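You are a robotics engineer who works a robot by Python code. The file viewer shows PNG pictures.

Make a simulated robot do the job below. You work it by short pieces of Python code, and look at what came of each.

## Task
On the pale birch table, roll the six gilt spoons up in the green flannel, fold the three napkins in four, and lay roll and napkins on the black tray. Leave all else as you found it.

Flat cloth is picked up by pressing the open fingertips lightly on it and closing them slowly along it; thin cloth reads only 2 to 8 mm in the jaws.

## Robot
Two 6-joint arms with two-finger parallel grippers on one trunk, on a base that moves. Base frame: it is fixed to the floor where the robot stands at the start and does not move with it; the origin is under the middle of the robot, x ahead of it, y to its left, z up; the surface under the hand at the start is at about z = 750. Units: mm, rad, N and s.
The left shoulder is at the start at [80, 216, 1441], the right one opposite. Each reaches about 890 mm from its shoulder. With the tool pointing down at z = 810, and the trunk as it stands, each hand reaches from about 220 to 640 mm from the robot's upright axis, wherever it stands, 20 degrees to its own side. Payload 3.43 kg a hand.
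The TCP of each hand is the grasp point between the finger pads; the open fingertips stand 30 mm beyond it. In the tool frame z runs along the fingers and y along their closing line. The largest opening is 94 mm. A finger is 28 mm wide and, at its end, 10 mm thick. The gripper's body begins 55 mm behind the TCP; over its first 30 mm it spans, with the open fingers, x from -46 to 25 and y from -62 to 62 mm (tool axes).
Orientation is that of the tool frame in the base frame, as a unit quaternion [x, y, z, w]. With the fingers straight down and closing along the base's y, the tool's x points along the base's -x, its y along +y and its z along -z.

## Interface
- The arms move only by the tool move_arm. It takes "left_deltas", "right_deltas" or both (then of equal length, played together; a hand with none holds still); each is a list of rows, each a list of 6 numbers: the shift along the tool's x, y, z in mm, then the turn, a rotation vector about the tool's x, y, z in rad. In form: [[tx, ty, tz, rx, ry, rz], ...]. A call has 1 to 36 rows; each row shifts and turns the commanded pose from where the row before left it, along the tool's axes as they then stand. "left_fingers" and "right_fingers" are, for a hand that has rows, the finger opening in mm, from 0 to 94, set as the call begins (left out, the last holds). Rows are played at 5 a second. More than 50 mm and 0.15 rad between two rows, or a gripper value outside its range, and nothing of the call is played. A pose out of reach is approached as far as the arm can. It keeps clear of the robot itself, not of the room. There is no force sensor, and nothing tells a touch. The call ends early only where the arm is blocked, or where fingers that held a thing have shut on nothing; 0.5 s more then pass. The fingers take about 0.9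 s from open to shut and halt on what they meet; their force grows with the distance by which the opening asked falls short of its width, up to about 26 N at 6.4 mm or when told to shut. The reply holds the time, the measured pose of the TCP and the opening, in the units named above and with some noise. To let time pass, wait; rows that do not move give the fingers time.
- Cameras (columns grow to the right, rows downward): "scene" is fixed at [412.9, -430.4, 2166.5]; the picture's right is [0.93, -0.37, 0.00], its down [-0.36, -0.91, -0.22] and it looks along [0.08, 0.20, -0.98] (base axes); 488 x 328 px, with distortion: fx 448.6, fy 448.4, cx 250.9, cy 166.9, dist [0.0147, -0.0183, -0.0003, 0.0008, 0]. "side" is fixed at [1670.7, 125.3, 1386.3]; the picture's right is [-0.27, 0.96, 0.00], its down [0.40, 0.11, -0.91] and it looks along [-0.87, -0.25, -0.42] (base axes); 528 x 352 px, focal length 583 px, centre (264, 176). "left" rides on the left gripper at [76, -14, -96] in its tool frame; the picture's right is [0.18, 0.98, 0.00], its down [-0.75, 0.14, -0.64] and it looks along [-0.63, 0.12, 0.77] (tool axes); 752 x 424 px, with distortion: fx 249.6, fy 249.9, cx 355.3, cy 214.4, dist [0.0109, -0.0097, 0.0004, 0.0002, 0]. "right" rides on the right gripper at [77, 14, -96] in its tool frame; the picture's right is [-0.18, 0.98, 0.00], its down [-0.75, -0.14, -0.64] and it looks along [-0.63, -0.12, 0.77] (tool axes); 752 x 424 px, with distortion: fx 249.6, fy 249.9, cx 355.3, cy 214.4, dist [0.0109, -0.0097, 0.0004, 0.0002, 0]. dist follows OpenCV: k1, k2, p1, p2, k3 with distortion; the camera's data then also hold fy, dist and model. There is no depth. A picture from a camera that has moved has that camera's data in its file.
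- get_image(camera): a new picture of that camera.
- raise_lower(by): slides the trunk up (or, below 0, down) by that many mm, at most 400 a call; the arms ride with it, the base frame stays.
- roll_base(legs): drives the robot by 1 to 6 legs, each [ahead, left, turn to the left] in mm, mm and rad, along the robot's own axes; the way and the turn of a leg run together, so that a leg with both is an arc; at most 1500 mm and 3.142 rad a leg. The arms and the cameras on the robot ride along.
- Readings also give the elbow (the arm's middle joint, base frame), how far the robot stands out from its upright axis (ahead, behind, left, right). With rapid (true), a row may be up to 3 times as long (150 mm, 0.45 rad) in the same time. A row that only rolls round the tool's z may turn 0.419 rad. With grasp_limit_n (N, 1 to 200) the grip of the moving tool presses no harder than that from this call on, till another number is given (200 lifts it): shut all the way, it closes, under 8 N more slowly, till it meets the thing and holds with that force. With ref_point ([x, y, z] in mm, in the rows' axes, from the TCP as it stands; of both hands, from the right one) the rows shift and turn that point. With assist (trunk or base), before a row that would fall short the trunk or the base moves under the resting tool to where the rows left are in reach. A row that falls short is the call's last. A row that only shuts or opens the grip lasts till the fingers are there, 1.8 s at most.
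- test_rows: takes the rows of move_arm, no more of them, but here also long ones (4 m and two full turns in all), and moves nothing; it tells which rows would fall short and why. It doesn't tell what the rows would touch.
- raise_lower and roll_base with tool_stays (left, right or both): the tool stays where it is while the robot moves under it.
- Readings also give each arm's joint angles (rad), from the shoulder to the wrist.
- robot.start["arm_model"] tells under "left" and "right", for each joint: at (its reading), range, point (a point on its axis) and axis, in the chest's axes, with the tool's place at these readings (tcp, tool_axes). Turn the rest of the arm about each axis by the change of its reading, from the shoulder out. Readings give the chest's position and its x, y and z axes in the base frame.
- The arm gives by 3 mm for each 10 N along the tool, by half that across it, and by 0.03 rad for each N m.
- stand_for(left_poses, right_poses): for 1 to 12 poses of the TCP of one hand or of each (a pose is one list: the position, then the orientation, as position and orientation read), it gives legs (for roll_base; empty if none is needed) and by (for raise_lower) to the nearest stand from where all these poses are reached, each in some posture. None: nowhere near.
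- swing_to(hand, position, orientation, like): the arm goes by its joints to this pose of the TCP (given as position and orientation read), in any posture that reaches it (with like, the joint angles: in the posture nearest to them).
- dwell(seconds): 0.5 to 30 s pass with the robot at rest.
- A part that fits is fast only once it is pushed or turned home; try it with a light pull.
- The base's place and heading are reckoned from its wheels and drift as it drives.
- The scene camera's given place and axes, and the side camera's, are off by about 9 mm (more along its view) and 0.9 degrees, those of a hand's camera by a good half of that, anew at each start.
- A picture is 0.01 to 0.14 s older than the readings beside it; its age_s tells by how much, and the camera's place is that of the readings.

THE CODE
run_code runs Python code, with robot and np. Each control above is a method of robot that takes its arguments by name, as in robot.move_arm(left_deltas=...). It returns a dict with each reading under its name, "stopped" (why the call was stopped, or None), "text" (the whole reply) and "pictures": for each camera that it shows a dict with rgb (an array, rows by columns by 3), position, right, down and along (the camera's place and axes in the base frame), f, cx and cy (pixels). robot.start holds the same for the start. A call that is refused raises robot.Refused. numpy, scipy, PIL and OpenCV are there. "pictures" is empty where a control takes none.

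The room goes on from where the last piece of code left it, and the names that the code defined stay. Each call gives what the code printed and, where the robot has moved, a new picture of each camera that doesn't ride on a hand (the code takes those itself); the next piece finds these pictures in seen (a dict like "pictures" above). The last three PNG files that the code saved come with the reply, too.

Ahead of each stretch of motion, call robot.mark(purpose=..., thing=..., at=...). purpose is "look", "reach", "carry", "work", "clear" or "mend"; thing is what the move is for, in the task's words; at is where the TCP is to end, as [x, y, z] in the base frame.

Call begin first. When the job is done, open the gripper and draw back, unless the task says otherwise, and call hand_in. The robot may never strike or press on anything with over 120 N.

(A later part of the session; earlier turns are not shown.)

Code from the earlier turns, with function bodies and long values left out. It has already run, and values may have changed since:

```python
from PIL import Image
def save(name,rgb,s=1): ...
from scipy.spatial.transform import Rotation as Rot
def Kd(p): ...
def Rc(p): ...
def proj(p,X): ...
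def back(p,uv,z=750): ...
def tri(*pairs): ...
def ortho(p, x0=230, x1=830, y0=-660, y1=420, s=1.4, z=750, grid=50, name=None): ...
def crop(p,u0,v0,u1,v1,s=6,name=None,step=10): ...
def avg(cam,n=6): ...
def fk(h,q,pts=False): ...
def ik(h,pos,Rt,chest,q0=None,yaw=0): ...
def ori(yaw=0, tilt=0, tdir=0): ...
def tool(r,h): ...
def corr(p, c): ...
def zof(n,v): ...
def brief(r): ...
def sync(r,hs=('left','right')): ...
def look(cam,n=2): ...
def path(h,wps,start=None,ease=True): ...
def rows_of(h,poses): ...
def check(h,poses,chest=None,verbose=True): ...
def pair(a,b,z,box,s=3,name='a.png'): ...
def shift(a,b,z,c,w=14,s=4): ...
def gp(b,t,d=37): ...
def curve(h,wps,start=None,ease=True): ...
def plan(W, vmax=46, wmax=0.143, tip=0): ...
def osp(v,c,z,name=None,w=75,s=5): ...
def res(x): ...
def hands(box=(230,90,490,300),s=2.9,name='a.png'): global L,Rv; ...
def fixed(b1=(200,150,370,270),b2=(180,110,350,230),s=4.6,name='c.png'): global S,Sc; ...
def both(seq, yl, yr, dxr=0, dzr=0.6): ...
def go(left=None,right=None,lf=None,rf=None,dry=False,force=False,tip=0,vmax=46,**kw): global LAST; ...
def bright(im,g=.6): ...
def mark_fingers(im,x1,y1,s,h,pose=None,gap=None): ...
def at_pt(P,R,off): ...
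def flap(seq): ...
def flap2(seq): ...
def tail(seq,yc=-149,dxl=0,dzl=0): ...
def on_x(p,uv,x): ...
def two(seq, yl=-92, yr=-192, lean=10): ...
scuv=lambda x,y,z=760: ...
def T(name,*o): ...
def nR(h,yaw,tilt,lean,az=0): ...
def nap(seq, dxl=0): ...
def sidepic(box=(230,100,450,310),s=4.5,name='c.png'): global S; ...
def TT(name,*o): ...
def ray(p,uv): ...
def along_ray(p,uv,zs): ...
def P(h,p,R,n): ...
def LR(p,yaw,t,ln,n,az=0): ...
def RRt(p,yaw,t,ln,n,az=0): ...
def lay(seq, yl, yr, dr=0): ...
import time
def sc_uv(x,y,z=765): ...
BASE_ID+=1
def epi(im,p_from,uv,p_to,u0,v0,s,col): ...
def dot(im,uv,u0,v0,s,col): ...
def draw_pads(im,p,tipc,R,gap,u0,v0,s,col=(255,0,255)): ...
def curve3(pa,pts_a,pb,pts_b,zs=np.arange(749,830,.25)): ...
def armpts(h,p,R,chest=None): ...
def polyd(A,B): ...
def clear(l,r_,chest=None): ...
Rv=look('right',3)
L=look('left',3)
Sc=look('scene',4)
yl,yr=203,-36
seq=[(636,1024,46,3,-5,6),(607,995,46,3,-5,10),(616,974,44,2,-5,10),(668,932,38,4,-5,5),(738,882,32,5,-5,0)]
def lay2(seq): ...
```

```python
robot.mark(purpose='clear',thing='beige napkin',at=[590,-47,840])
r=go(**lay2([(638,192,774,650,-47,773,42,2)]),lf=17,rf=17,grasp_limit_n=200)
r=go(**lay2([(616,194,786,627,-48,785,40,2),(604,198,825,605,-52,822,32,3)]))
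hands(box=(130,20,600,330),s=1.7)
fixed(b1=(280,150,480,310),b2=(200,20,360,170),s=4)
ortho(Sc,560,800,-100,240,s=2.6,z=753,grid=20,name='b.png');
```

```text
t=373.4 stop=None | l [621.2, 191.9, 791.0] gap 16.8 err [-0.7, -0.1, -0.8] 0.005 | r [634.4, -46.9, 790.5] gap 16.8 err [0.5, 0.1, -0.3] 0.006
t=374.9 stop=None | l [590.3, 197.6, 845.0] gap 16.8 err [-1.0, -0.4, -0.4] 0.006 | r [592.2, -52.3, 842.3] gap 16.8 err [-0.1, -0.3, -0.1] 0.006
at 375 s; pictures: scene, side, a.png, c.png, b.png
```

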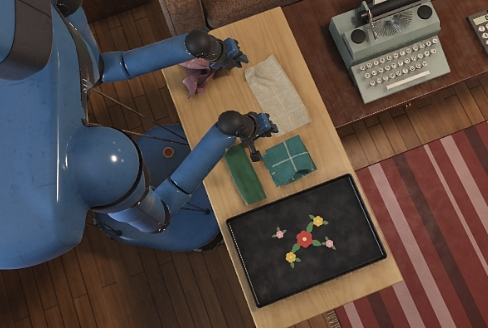

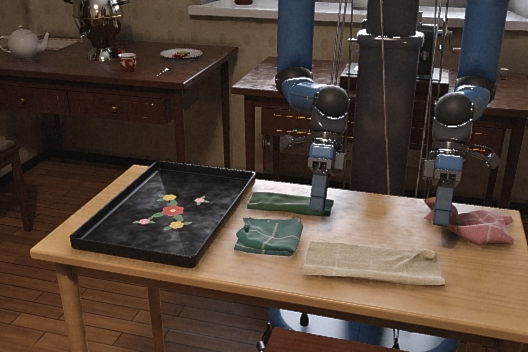

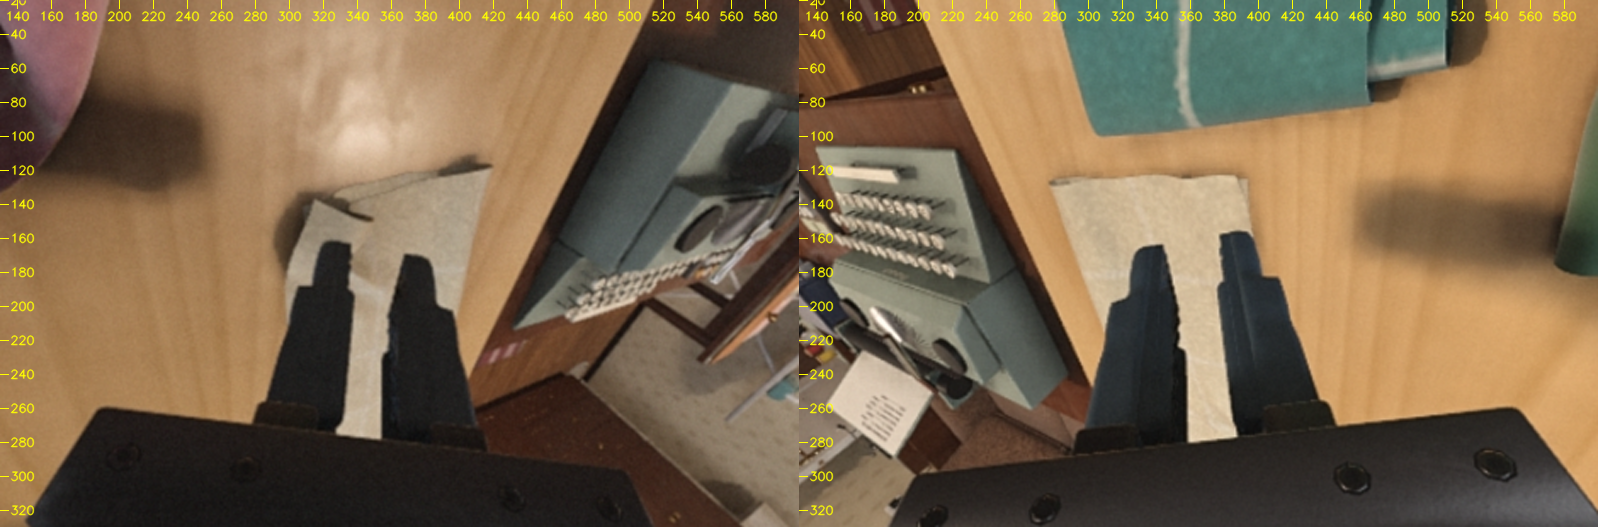

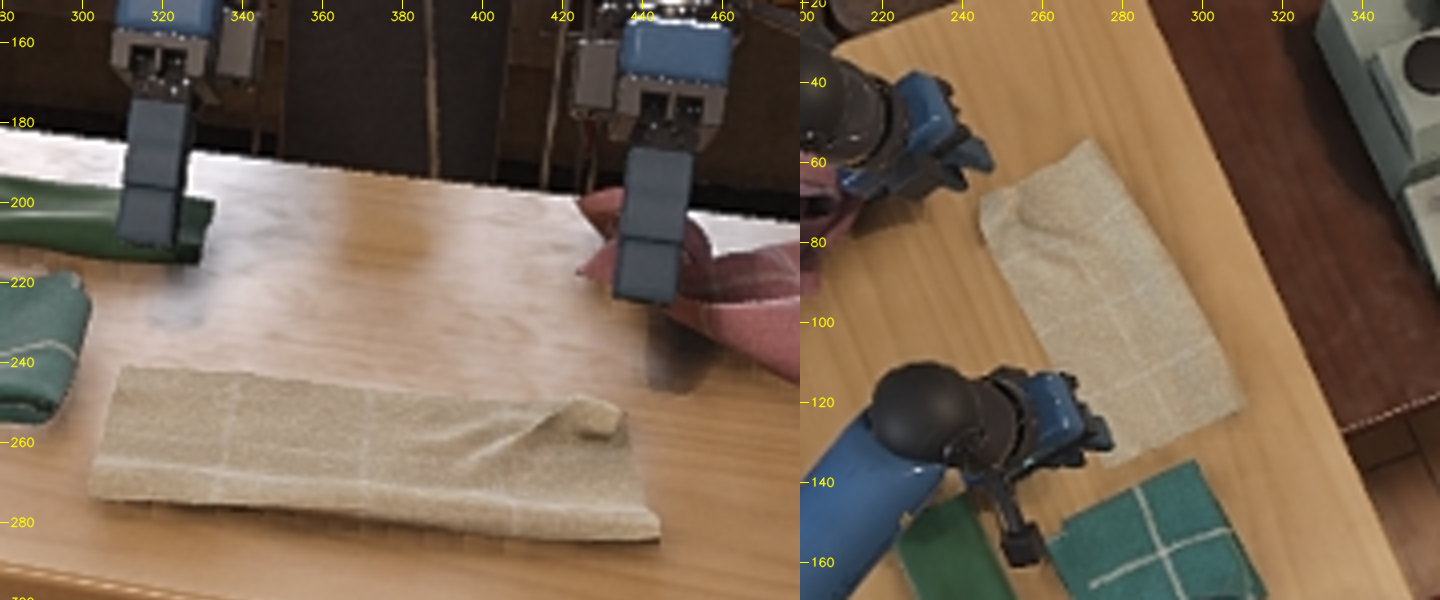

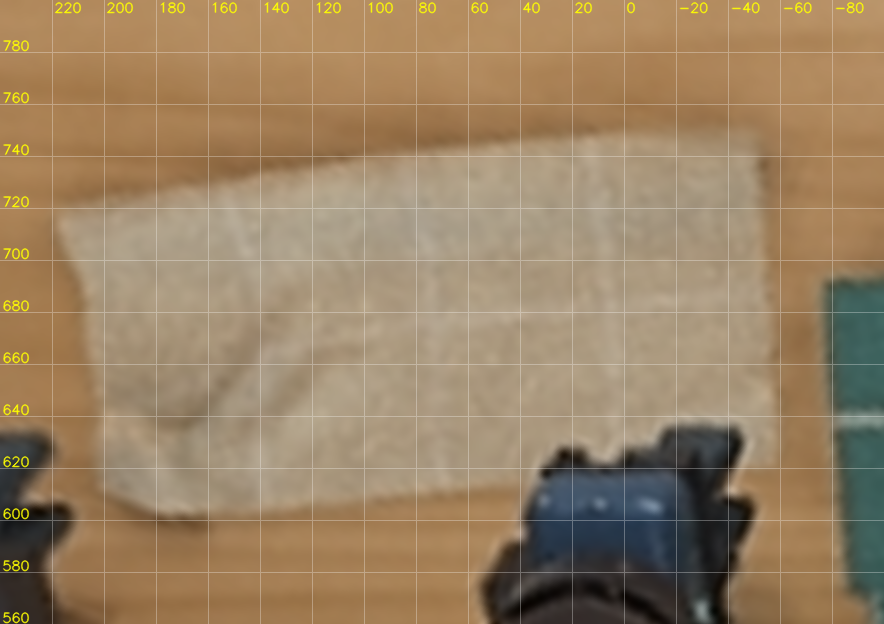

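```python
L=look('left',5);S=look('side',6);Rv=look('right',4)
Image.fromarray(crop(L,280,100,440,240,s=7,step=10)).save('a.png')
Image.fromarray(crop(S,380,235,460,295,s=12,step=10)).save('b.png')
Image.fromarray(np.hstack([ortho(L,580,780,60,240,s=4,z=753,grid=20),ortho(Rv,580,780,-80,100,s=4,z=753,grid=20)])).save('c.png')
```

```text
at 375 s; pictures: a.png, b.png, c.png
```

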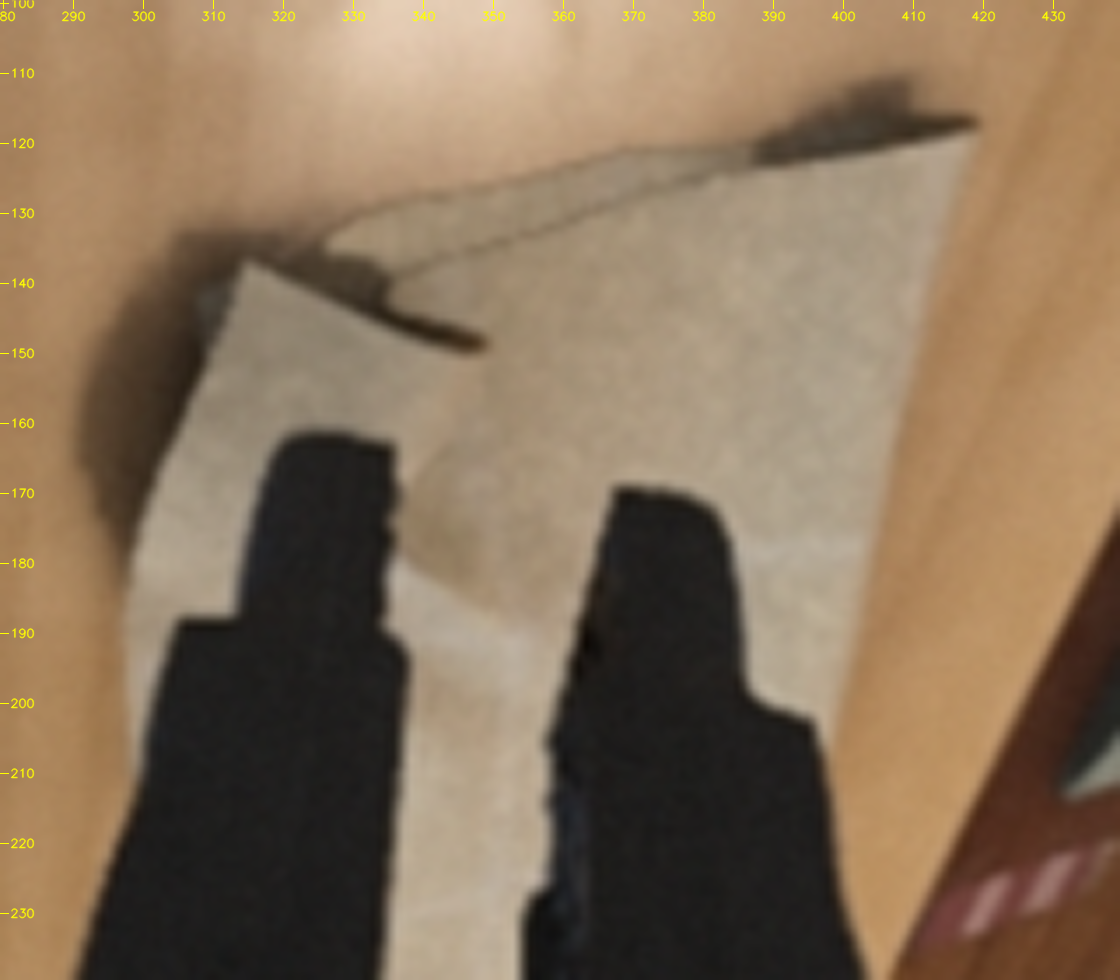

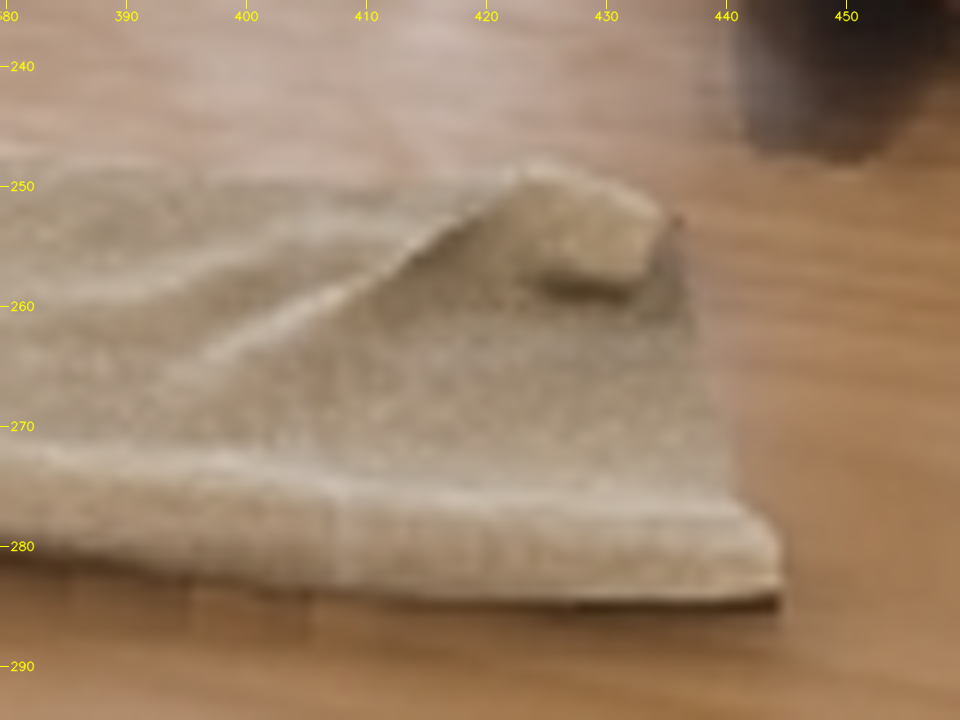

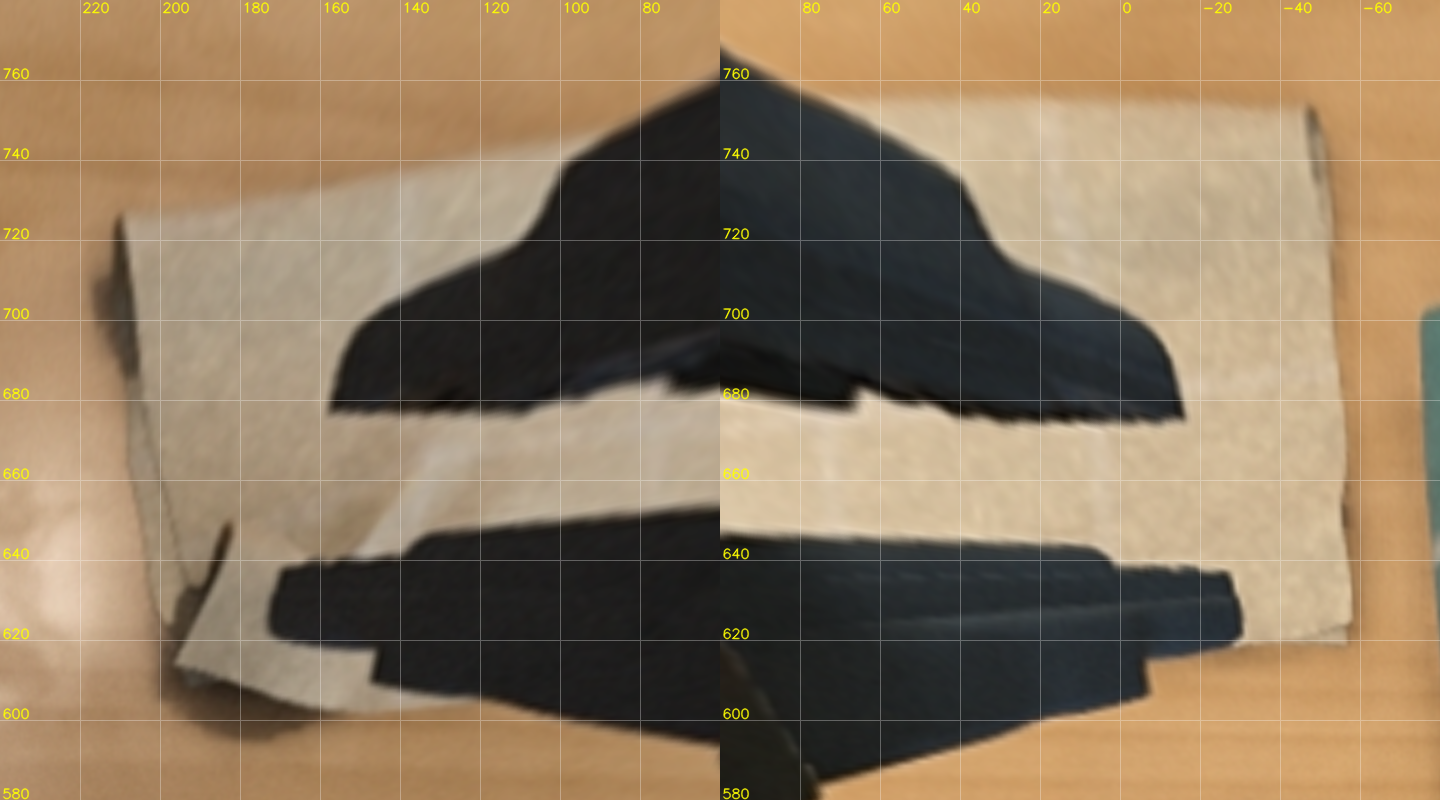

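```python
G=np.array([611,200,752.])
TT('corner',(L,(314.5,137)),(S,(436,252.5)))
TT('pleat tip',(L,(349,149.5)),(S,(432.5,257)))
TT('fold end',(L,(419.5,117)),(S,(444.5,281)))
TT('peak',(L,(301,172)),(S,(423.5,248.5)))
print(back(L,(307.5,141),751),back(L,(335,139),754),back(L,(326,134),751))
```

```text
corner [610.9 198.  758.7] res [1.3, 0.4] d 7.0
pleat tip [640.4 189.8 765.5] res [0.3, 0.1] d 34.0
fold end [714.9 213.8 762.5] res [0.7, 0.4] d 105.0
peak [601.4 171.1 759.7] res [1.6, 0.5] d 31.0
[609.04144937 192.16090746 751.        ] [632.42198991 193.83591308 754.        ] [624.9998634  197.23374353 751.        ]
at 375 s; pictures: none, as the robot has not moved
```

```python
robot.mark(purpose='work',thing='beige napkin',at=[652,185,781])
Rl=nR('left',90,0,0)
r=go(left=[([628,188,790],nR('left',90,8,0),3),([635,185,768],Rl,2),([635,185,751.3],Rl,2)],lf=34,tip=30)
L=look('left',3);a=crop(L,260,90,450,240,s=4,step=10)
r=go(left=[([652,186,751.3],Rl,3)],lf=68,tip=30)
L=look('left',3);b=crop(L,260,90,450,240,s=4,step=10)
Image.fromarray(np.hstack([a,b])).save('a.png');sidepic(box=(370,215,470,300),s=9)
```

```text
left rows 8 max step 14 turn 0.132 ik err 0.2 margin 0.27 dq 0.15 elbow z 977 [-0.16  0.15  1.53 -0.   -1.68 -1.42]
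t=376.9 stop=None | l [634.5, 185.3, 781.9] gap 33.8 err [-0.5, 0.3, 0.6] 0.006 | r [592.2, -52.3, 841.9] gap 16.8 err [-0.1, -0.3, -0.5] 0.006
t=377.9 stop=None | l [651.0, 185.8, 781.8] gap 67.5 err [-1.0, -0.2, 0.5] 0.004 | r [591.9, -52.4, 842.0] gap 16.8 err [-0.4, -0.4, -0.4] 0.006
at 378 s; pictures: scene, side, a.png, c.png
```

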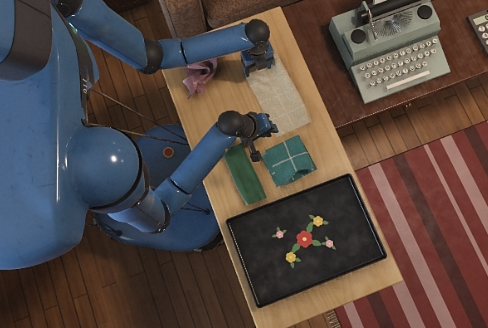

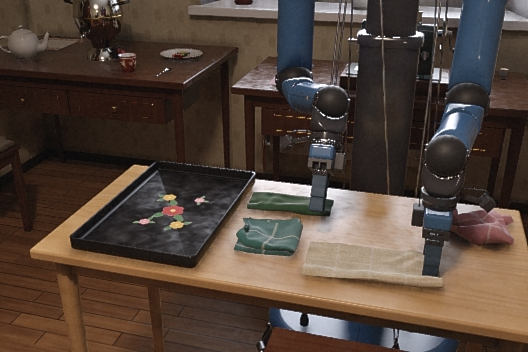

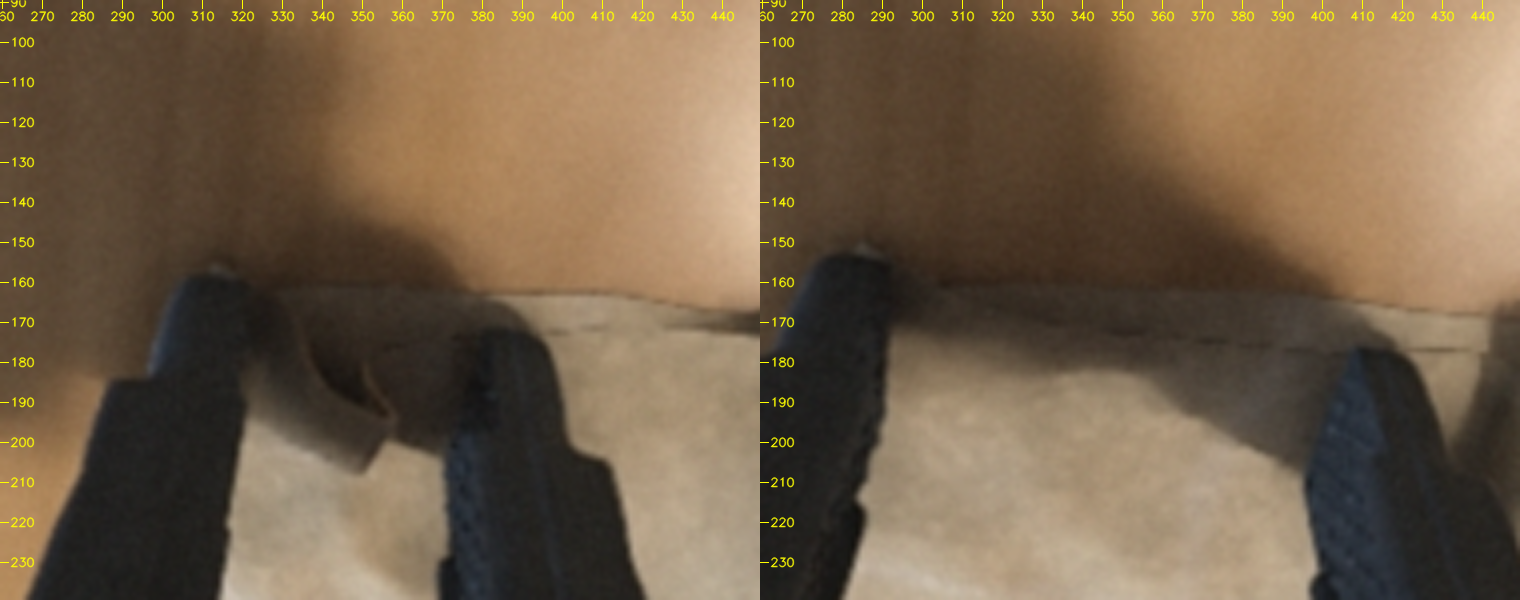

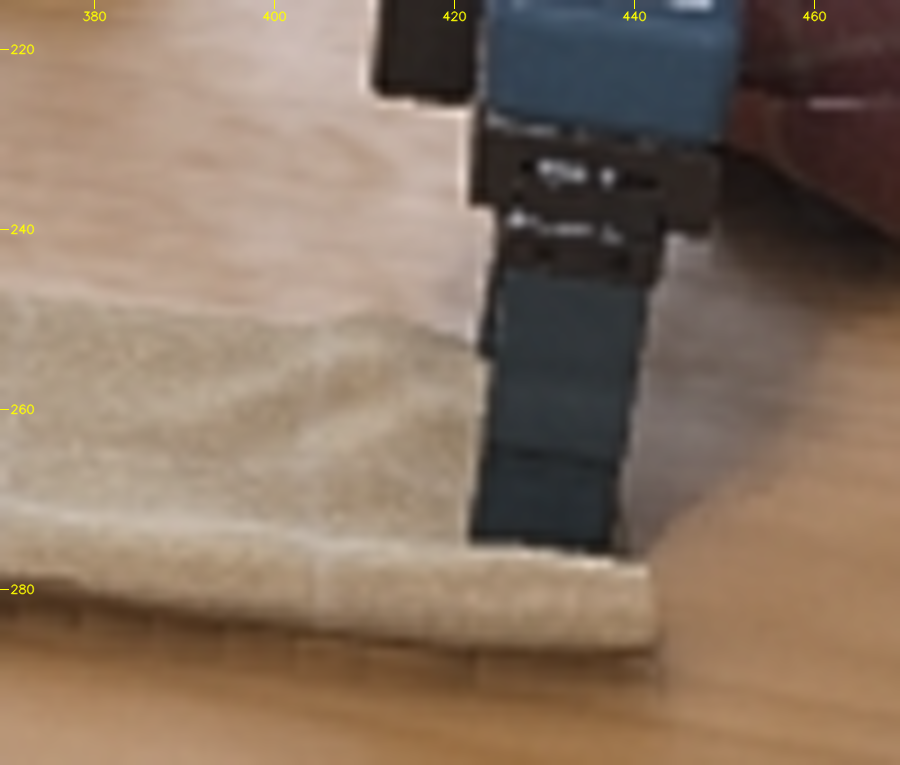

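```python
for h in ('left','right'):
    for p,R in [([674,180,750],ori(0,3,-90)),([674,100,826],ori(0,8,90)),([674,35,815],ori(0,30,90)),([674,-12,769],ori(0,42,90)),([674,-12,769],ori(0,30,90)),([674,-60,810],ori(0,28,90)),([630,-45,758],ori(0,10,90))]:
        A_,e,m=armpts(h,np.array(p)-R[:,2]*30,R);print(h,p,'err %.1f margin %.2f'%(e,m),'sh-wr %.0f'%np.linalg.norm(A_[0]-A_[2]))
```

```text
left [674, 180, 750] err 0.0 margin 0.38 sh-wr 573
left [674, 100, 826] err 0.0 margin 0.14 sh-wr 558
left [674, 35, 815] err 0.0 margin 0.17 sh-wr 642
left [674, -12, 769] err 46.9 margin 0.26 sh-wr 729
left [674, -12, 769] err 7.3 margin 0.00 sh-wr 691
left [674, -60, 810] err 17.8 margin 0.32 sh-wr 692
left [630, -45, 758] err 0.0 margin 0.37 sh-wr 630
right [674, 180, 750] err 0.1 margin 0.31 sh-wr 683
right [674, 100, 826] err 0.0 margin 0.31 sh-wr 584
right [674, 35, 815] err 0.0 margin 0.40 sh-wr 559
right [674, -12, 769] err 0.0 margin 0.51 sh-wr 597
right [674, -12, 769] err 0.0 margin 0.47 sh-wr 581
right [674, -60, 810] err 0.0 margin 0.30 sh-wr 551
right [630, -45, 758] err 0.0 margin 0.36 sh-wr 542
at 378 s; pictures: none, as the robot has not moved
```

```python
robot.mark(purpose='clear',thing='beige napkin',at=[610,235,905])
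r=go(left=[([651,186,772],Rl,2),([625,232,880],nR('left',50,18,0),5)],tip=30)
robot.mark(purpose='reach',thing='beige napkin',at=[600,60,842])
r=robot.roll_base(legs=[[0,0,0.25]])
time.sleep(.6);r=robot.dwell(seconds=0.5) if False else r
LAST=r;sync(r);BASE_ID+=1;brief(r);print(r['text'][-330:])
def armpts(h,p,R,chest=None):
    q=np.array(LAST[h+'_joint angles']);ch=np.array(LAST['chest position'] if chest is None else chest,float);hd=LAST['robot x, y, heading'][2]
    q2,e,m,el=ik(h,p,R,ch,q,hd)
    sh=ch+Rot.from_euler('z',hd).apply([80,216*(1 if h=='left' else -1),0])
    return np.array([sh,el,p-R[:,2]*205,p+R[:,2]*30]),e,m
L=look('left',4);Rv=look('right',4);S=look('side',4);Sc=look('scene',4)
Image.fromarray(np.hstack([L['rgb'],Rv['rgb']])).save('a.png')
Image.fromarray(np.hstack([ortho(Sc,560,800,-100,260,s=2.1,z=753,grid=20),ortho(Rv,560,800,-100,260,s=2.1,z=753,grid=20)])).save('b.png')
```

```text
left rows 9 max step 23 turn 0.131 ik err 0.0 margin 0.21 dq 0.12 elbow z 978 [-0.05 -0.02  2.11 -0.02 -1.78 -0.83]
t=380.1 stop=None | l [615.2, 232.1, 908.2] gap 67.8 err [-0.5, 0.1, -0.3] 0.006 | r [592.3, -52.3, 841.8] gap 16.8 err [0.0, -0.3, -0.6] 0.006
t=381.5 stop=None | l [552.1, 339.4, 907.7] gap 67.8 err [0.0, 0.0, 0.0] 0.000 | r [599.5, 58.7, 842.3] gap 16.8 err [0.0, 0.0, 0.0] 0.000
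 0.0, 1.997, -0.258, -1.306, -1.094]
right_elbow: [256.0, -178.0, 978.0]
trunk travel left (down, up): [-672.0, 168.0]
robot x, y, heading: [148.8, 29.4, 0.246]
stands out: [520.0, 390.0, 360.0, 370.0]
chest position: [149.4, 32.3, 1340.8]
chest axes: [[0.9692, 0.2461, -0.0003], [-0.2461, 0.9692, 0.0005], [0.0004, -0.0004, 1.0]]
at 381 s; pictures: scene, side, a.png, b.png
```

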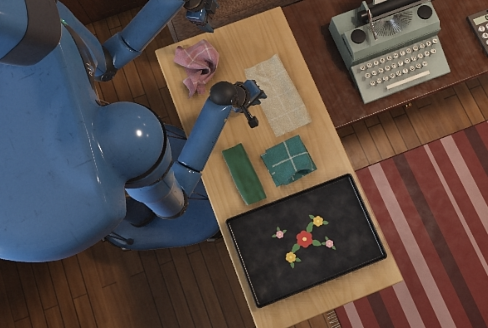

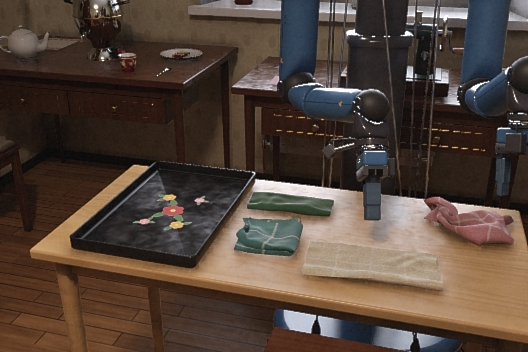

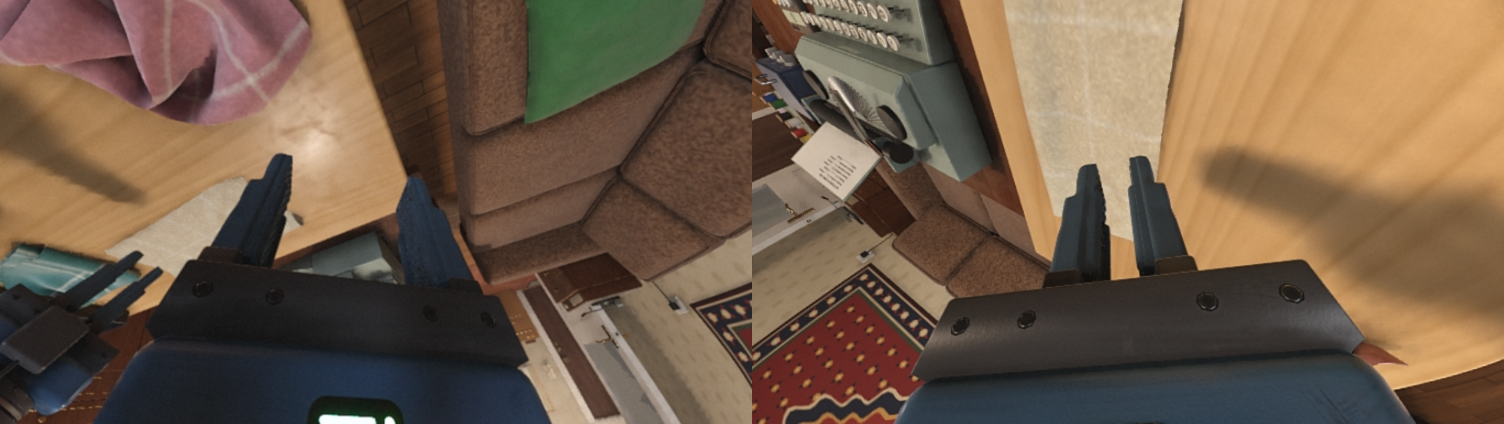

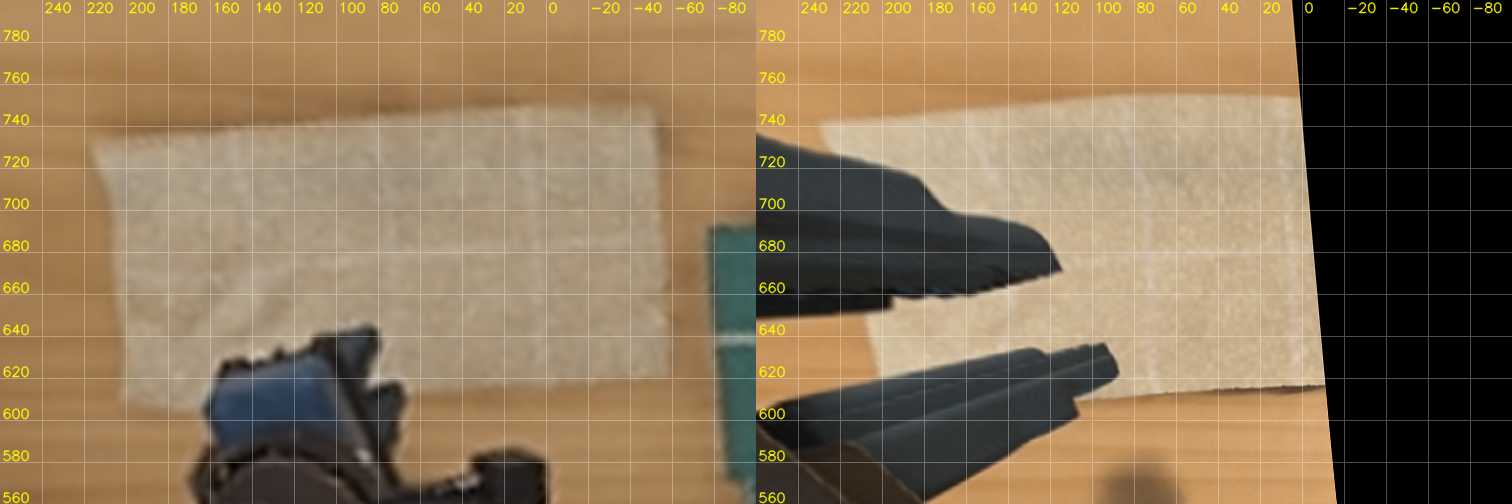

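```python
robot.mark(purpose='reach',thing='beige napkin',at=[668,193,781])
r=go(right=[([655,150,815],ori(45,8,20),6),([668,192,775],ori(4,2,-86),5)],rf=40,tip=30)
Rv=look('right',4);S=look('side',3)
o=ortho(Rv,580,770,130,260,s=4.5,z=752,grid=10);mark_fingers(o,770,260,4.5,'right')
Image.fromarray(o).save('a.png');Image.fromarray(crop(Rv,260,40,460,260,s=4,step=20)).save('b.png')
```

```text
right rows 15 max step 14 turn 0.136 ik err 0.1 margin 0.31 dq 0.15 elbow z 977 [-0.5   0.51  1.07 -0.03 -1.6   0.67]
t=385.0 stop=None | l [551.8, 339.8, 907.7] gap 67.8 err [-0.3, 0.4, 0.0] 0.000 | r [667.8, 193.3, 805.0] gap 39.8 err [-0.1, 0.3, 0.0] 0.002
at 385 s; pictures: scene, side, a.png, b.png
```

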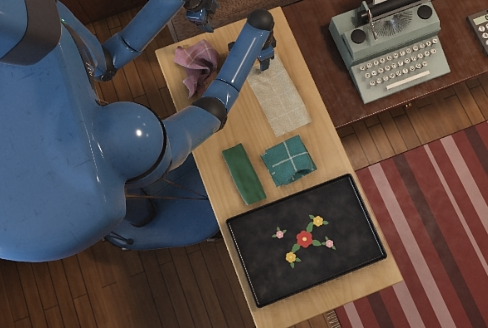

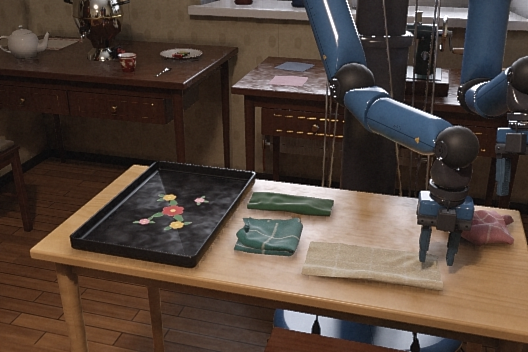

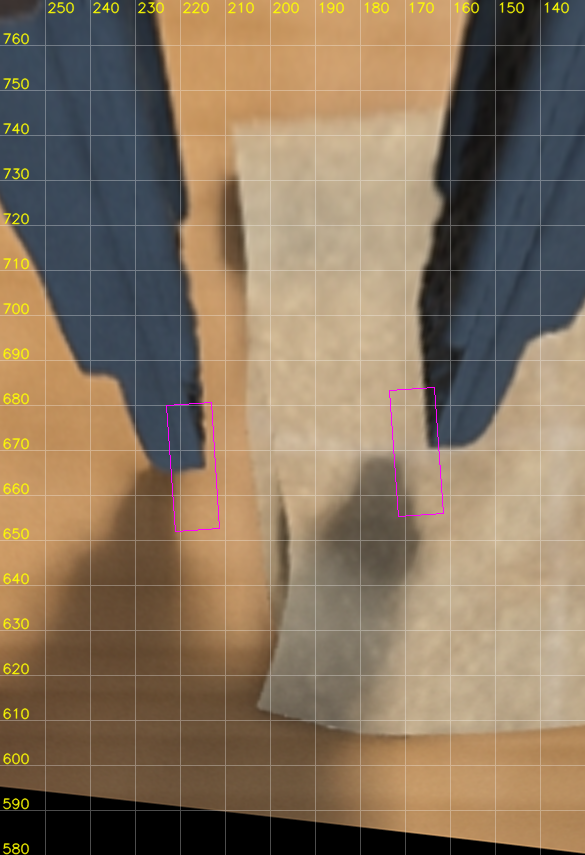

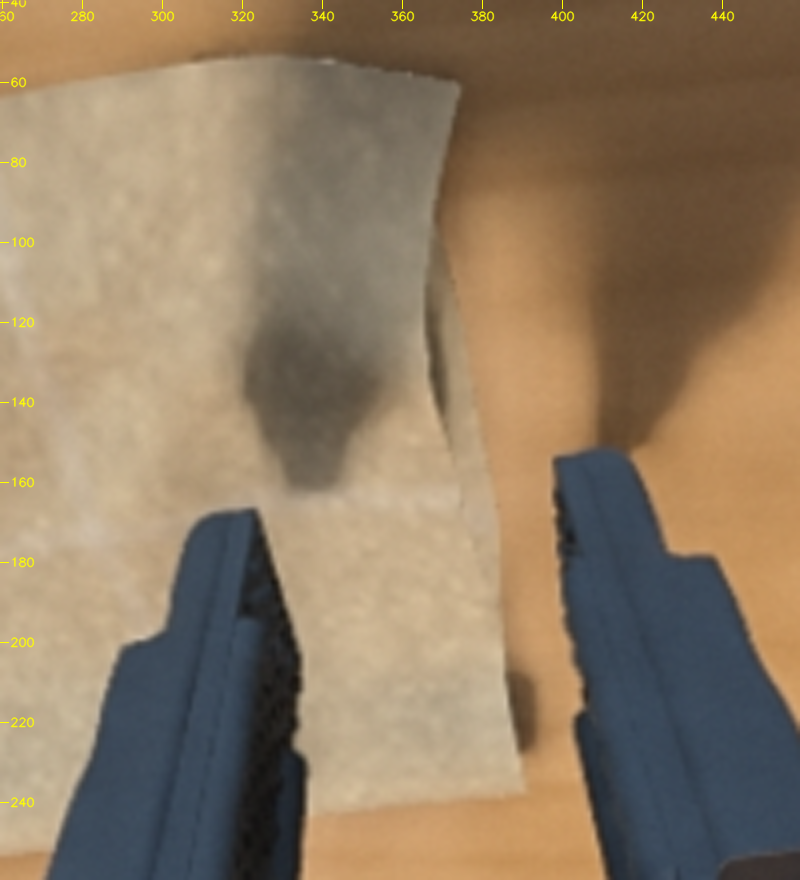

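```python
r=go(right=[([668,188,749.8],ori(4,2,-86),3)],tip=30)
r=go(right=[([668.4,182.5,749.8],ori(4,3,-86),4)],rf=28,tip=30,grasp_limit_n=7.5)
Rv=look('right',3);a=crop(Rv,270,60,450,260,s=4,step=20)
r=go(right=[([668.8,177,749.9],ori(4,4.4,-86),3)],rf=16,tip=30,grasp_limit_n=7.5)
Rv=look('right',3);b=crop(Rv,270,60,450,260,s=4,step=20)
Image.fromarray(np.hstack([a,b])).save('a.png');sidepic(box=(380,220,480,300),s=8)
```

```text
t=386.0 stop=None | l [551.5, 339.8, 908.0] gap 67.8 err [-0.6, 0.4, 0.3] 0.000 | r [667.7, 189.6, 781.1] gap 40.0 err [-0.2, 0.6, 1.3] 0.001
t=387.2 stop=None | l [551.6, 340.2, 907.7] gap 67.8 err [-0.5, 0.8, 0.0] 0.000 | r [667.9, 185.4, 781.2] gap 27.5 err [-0.4, 1.3, 1.4] 0.005
t=388.6 stop=None | l [551.7, 340.1, 907.6] gap 67.8 err [-0.4, 0.7, -0.1] 0.000 | r [668.5, 180.6, 781.3] gap 15.0 err [-0.1, 1.3, 1.5] 0.003
at 389 s; pictures: scene, side, a.png, c.png
```

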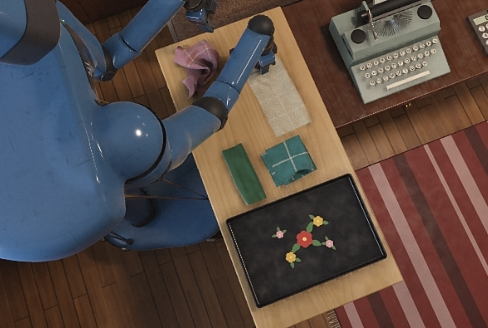

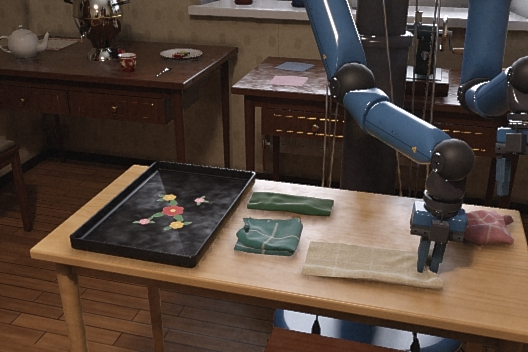

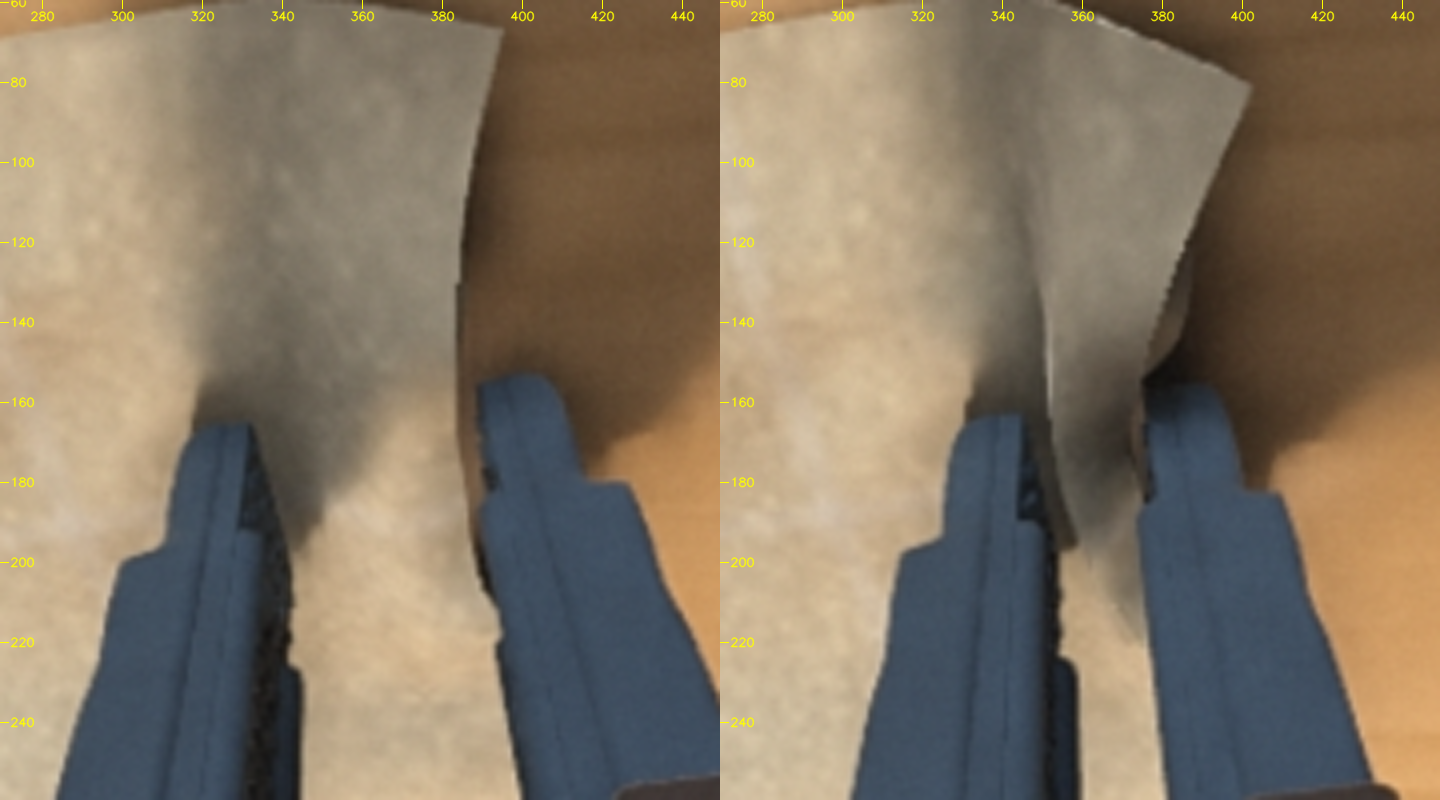

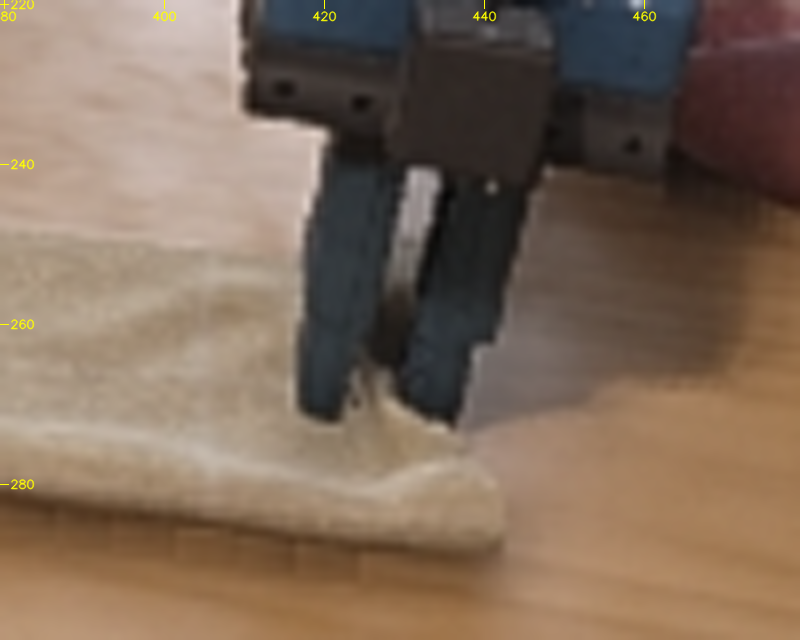

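```python
r=go(right=[([669.2,172,750.2],ori(4,6,-86),4)],rf=0,tip=30,grasp_limit_n=7.5)
robot.mark(purpose='work',thing='beige napkin',at=[671,143,842])
r=go(right=[([669.7,165,770],ori(4,6,-86),2),([671,143,812],ori(4,2,-86),3)],tip=30)
Rv=look('right',3);Image.fromarray(crop(Rv,230,30,470,270,s=3.5,step=20)).save('a.png');sidepic(box=(290,190,480,300),s=6)
```

```text
t=389.5 stop=None | l [551.6, 340.4, 907.6] gap 67.8 err [-0.5, 1.0, -0.1] 0.000 | r [668.4, 177.1, 781.3] gap 6.2 err [-0.6, 2.0, 1.3] 0.005
t=390.9 stop=None | l [551.9, 339.9, 907.8] gap 67.8 err [-0.2, 0.5, 0.1] 0.000 | r [669.7, 144.1, 842.0] gap 6.0 err [-1.2, 0.1, 0.0] 0.004
at 391 s; pictures: scene, side, a.png, c.png
```

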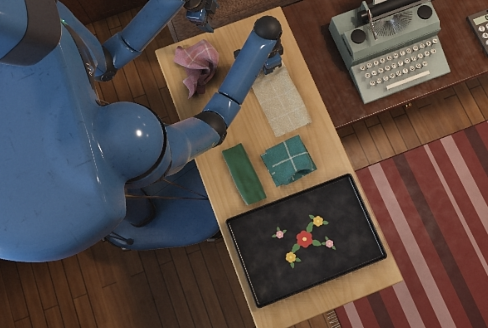

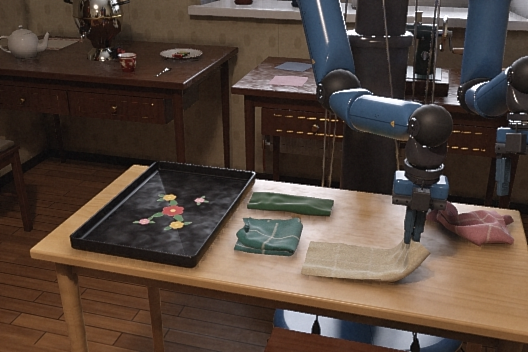

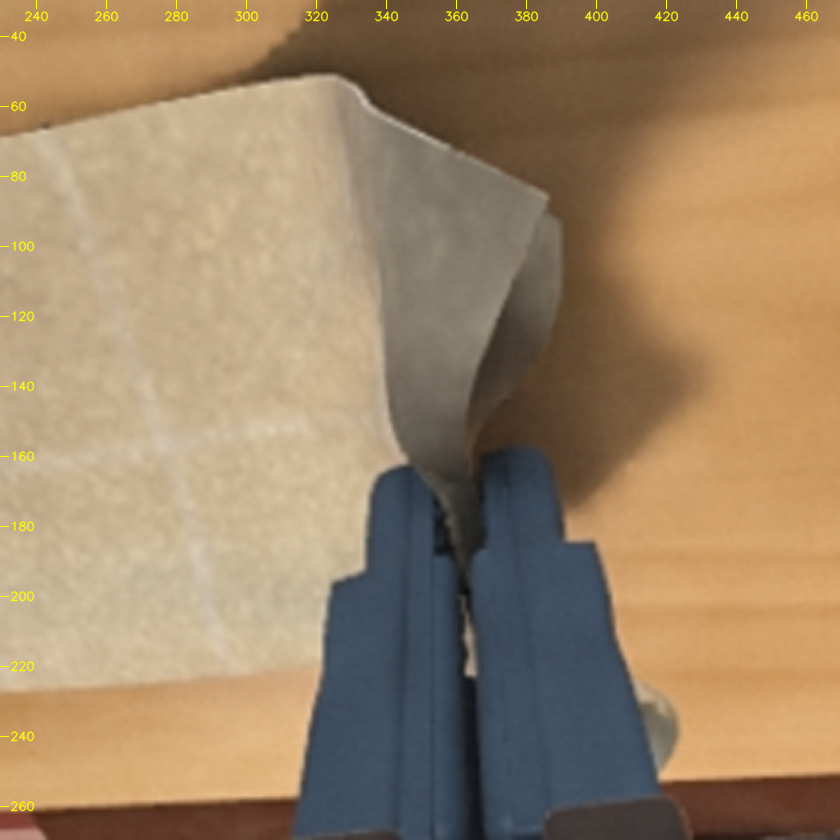

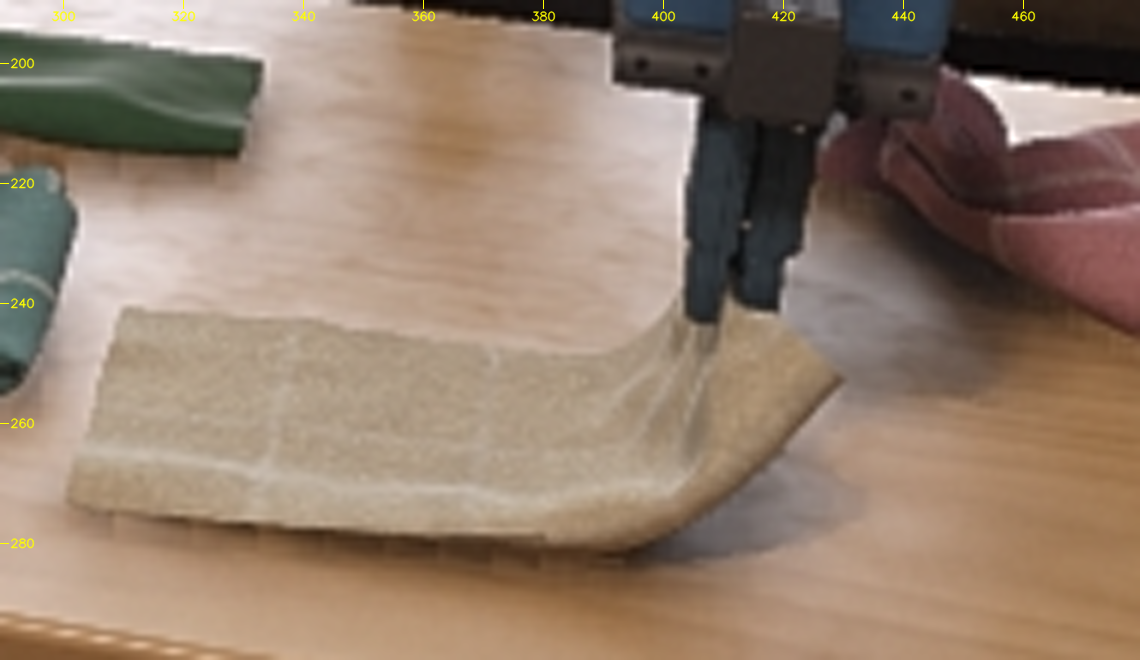

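```python
robot.mark(purpose='work',thing='beige napkin',at=[684,-40,800])
r=go(right=[([673,110,836],ori(4,8,94),3),([676,70,841],ori(4,22,94),3),([679,32,827],ori(4,34,94),3),([681,2,803],ori(4,40,94),3),([682,-17,779],ori(4,42,94),3)],tip=30)
Rv=look('right',3);Image.fromarray(crop(Rv,200,10,480,290,s=3,step=20)).save('a.png')
fixed(b1=(270,190,410,300),b2=(230,60,340,170),s=6)
ortho(Sc,580,780,-100,120,s=3.5,z=758,grid=20,name='b.png');
```

```text
right rows 15 max step 19 turn 0.086 ik err 0.1 margin 0.19 dq 0.10 elbow z 989 [ 0.29  0.17  1.41  0.73 -1.65 -0.08]
t=394.2 stop=None | l [551.9, 339.9, 907.7] gap 67.8 err [-0.2, 0.5, 0.0] 0.000 | r [682.6, -36.8, 801.5] gap 5.5 err [-0.8, 0.2, 0.2] 0.005
at 394 s; pictures: scene, side, a.png, c.png, b.png
```

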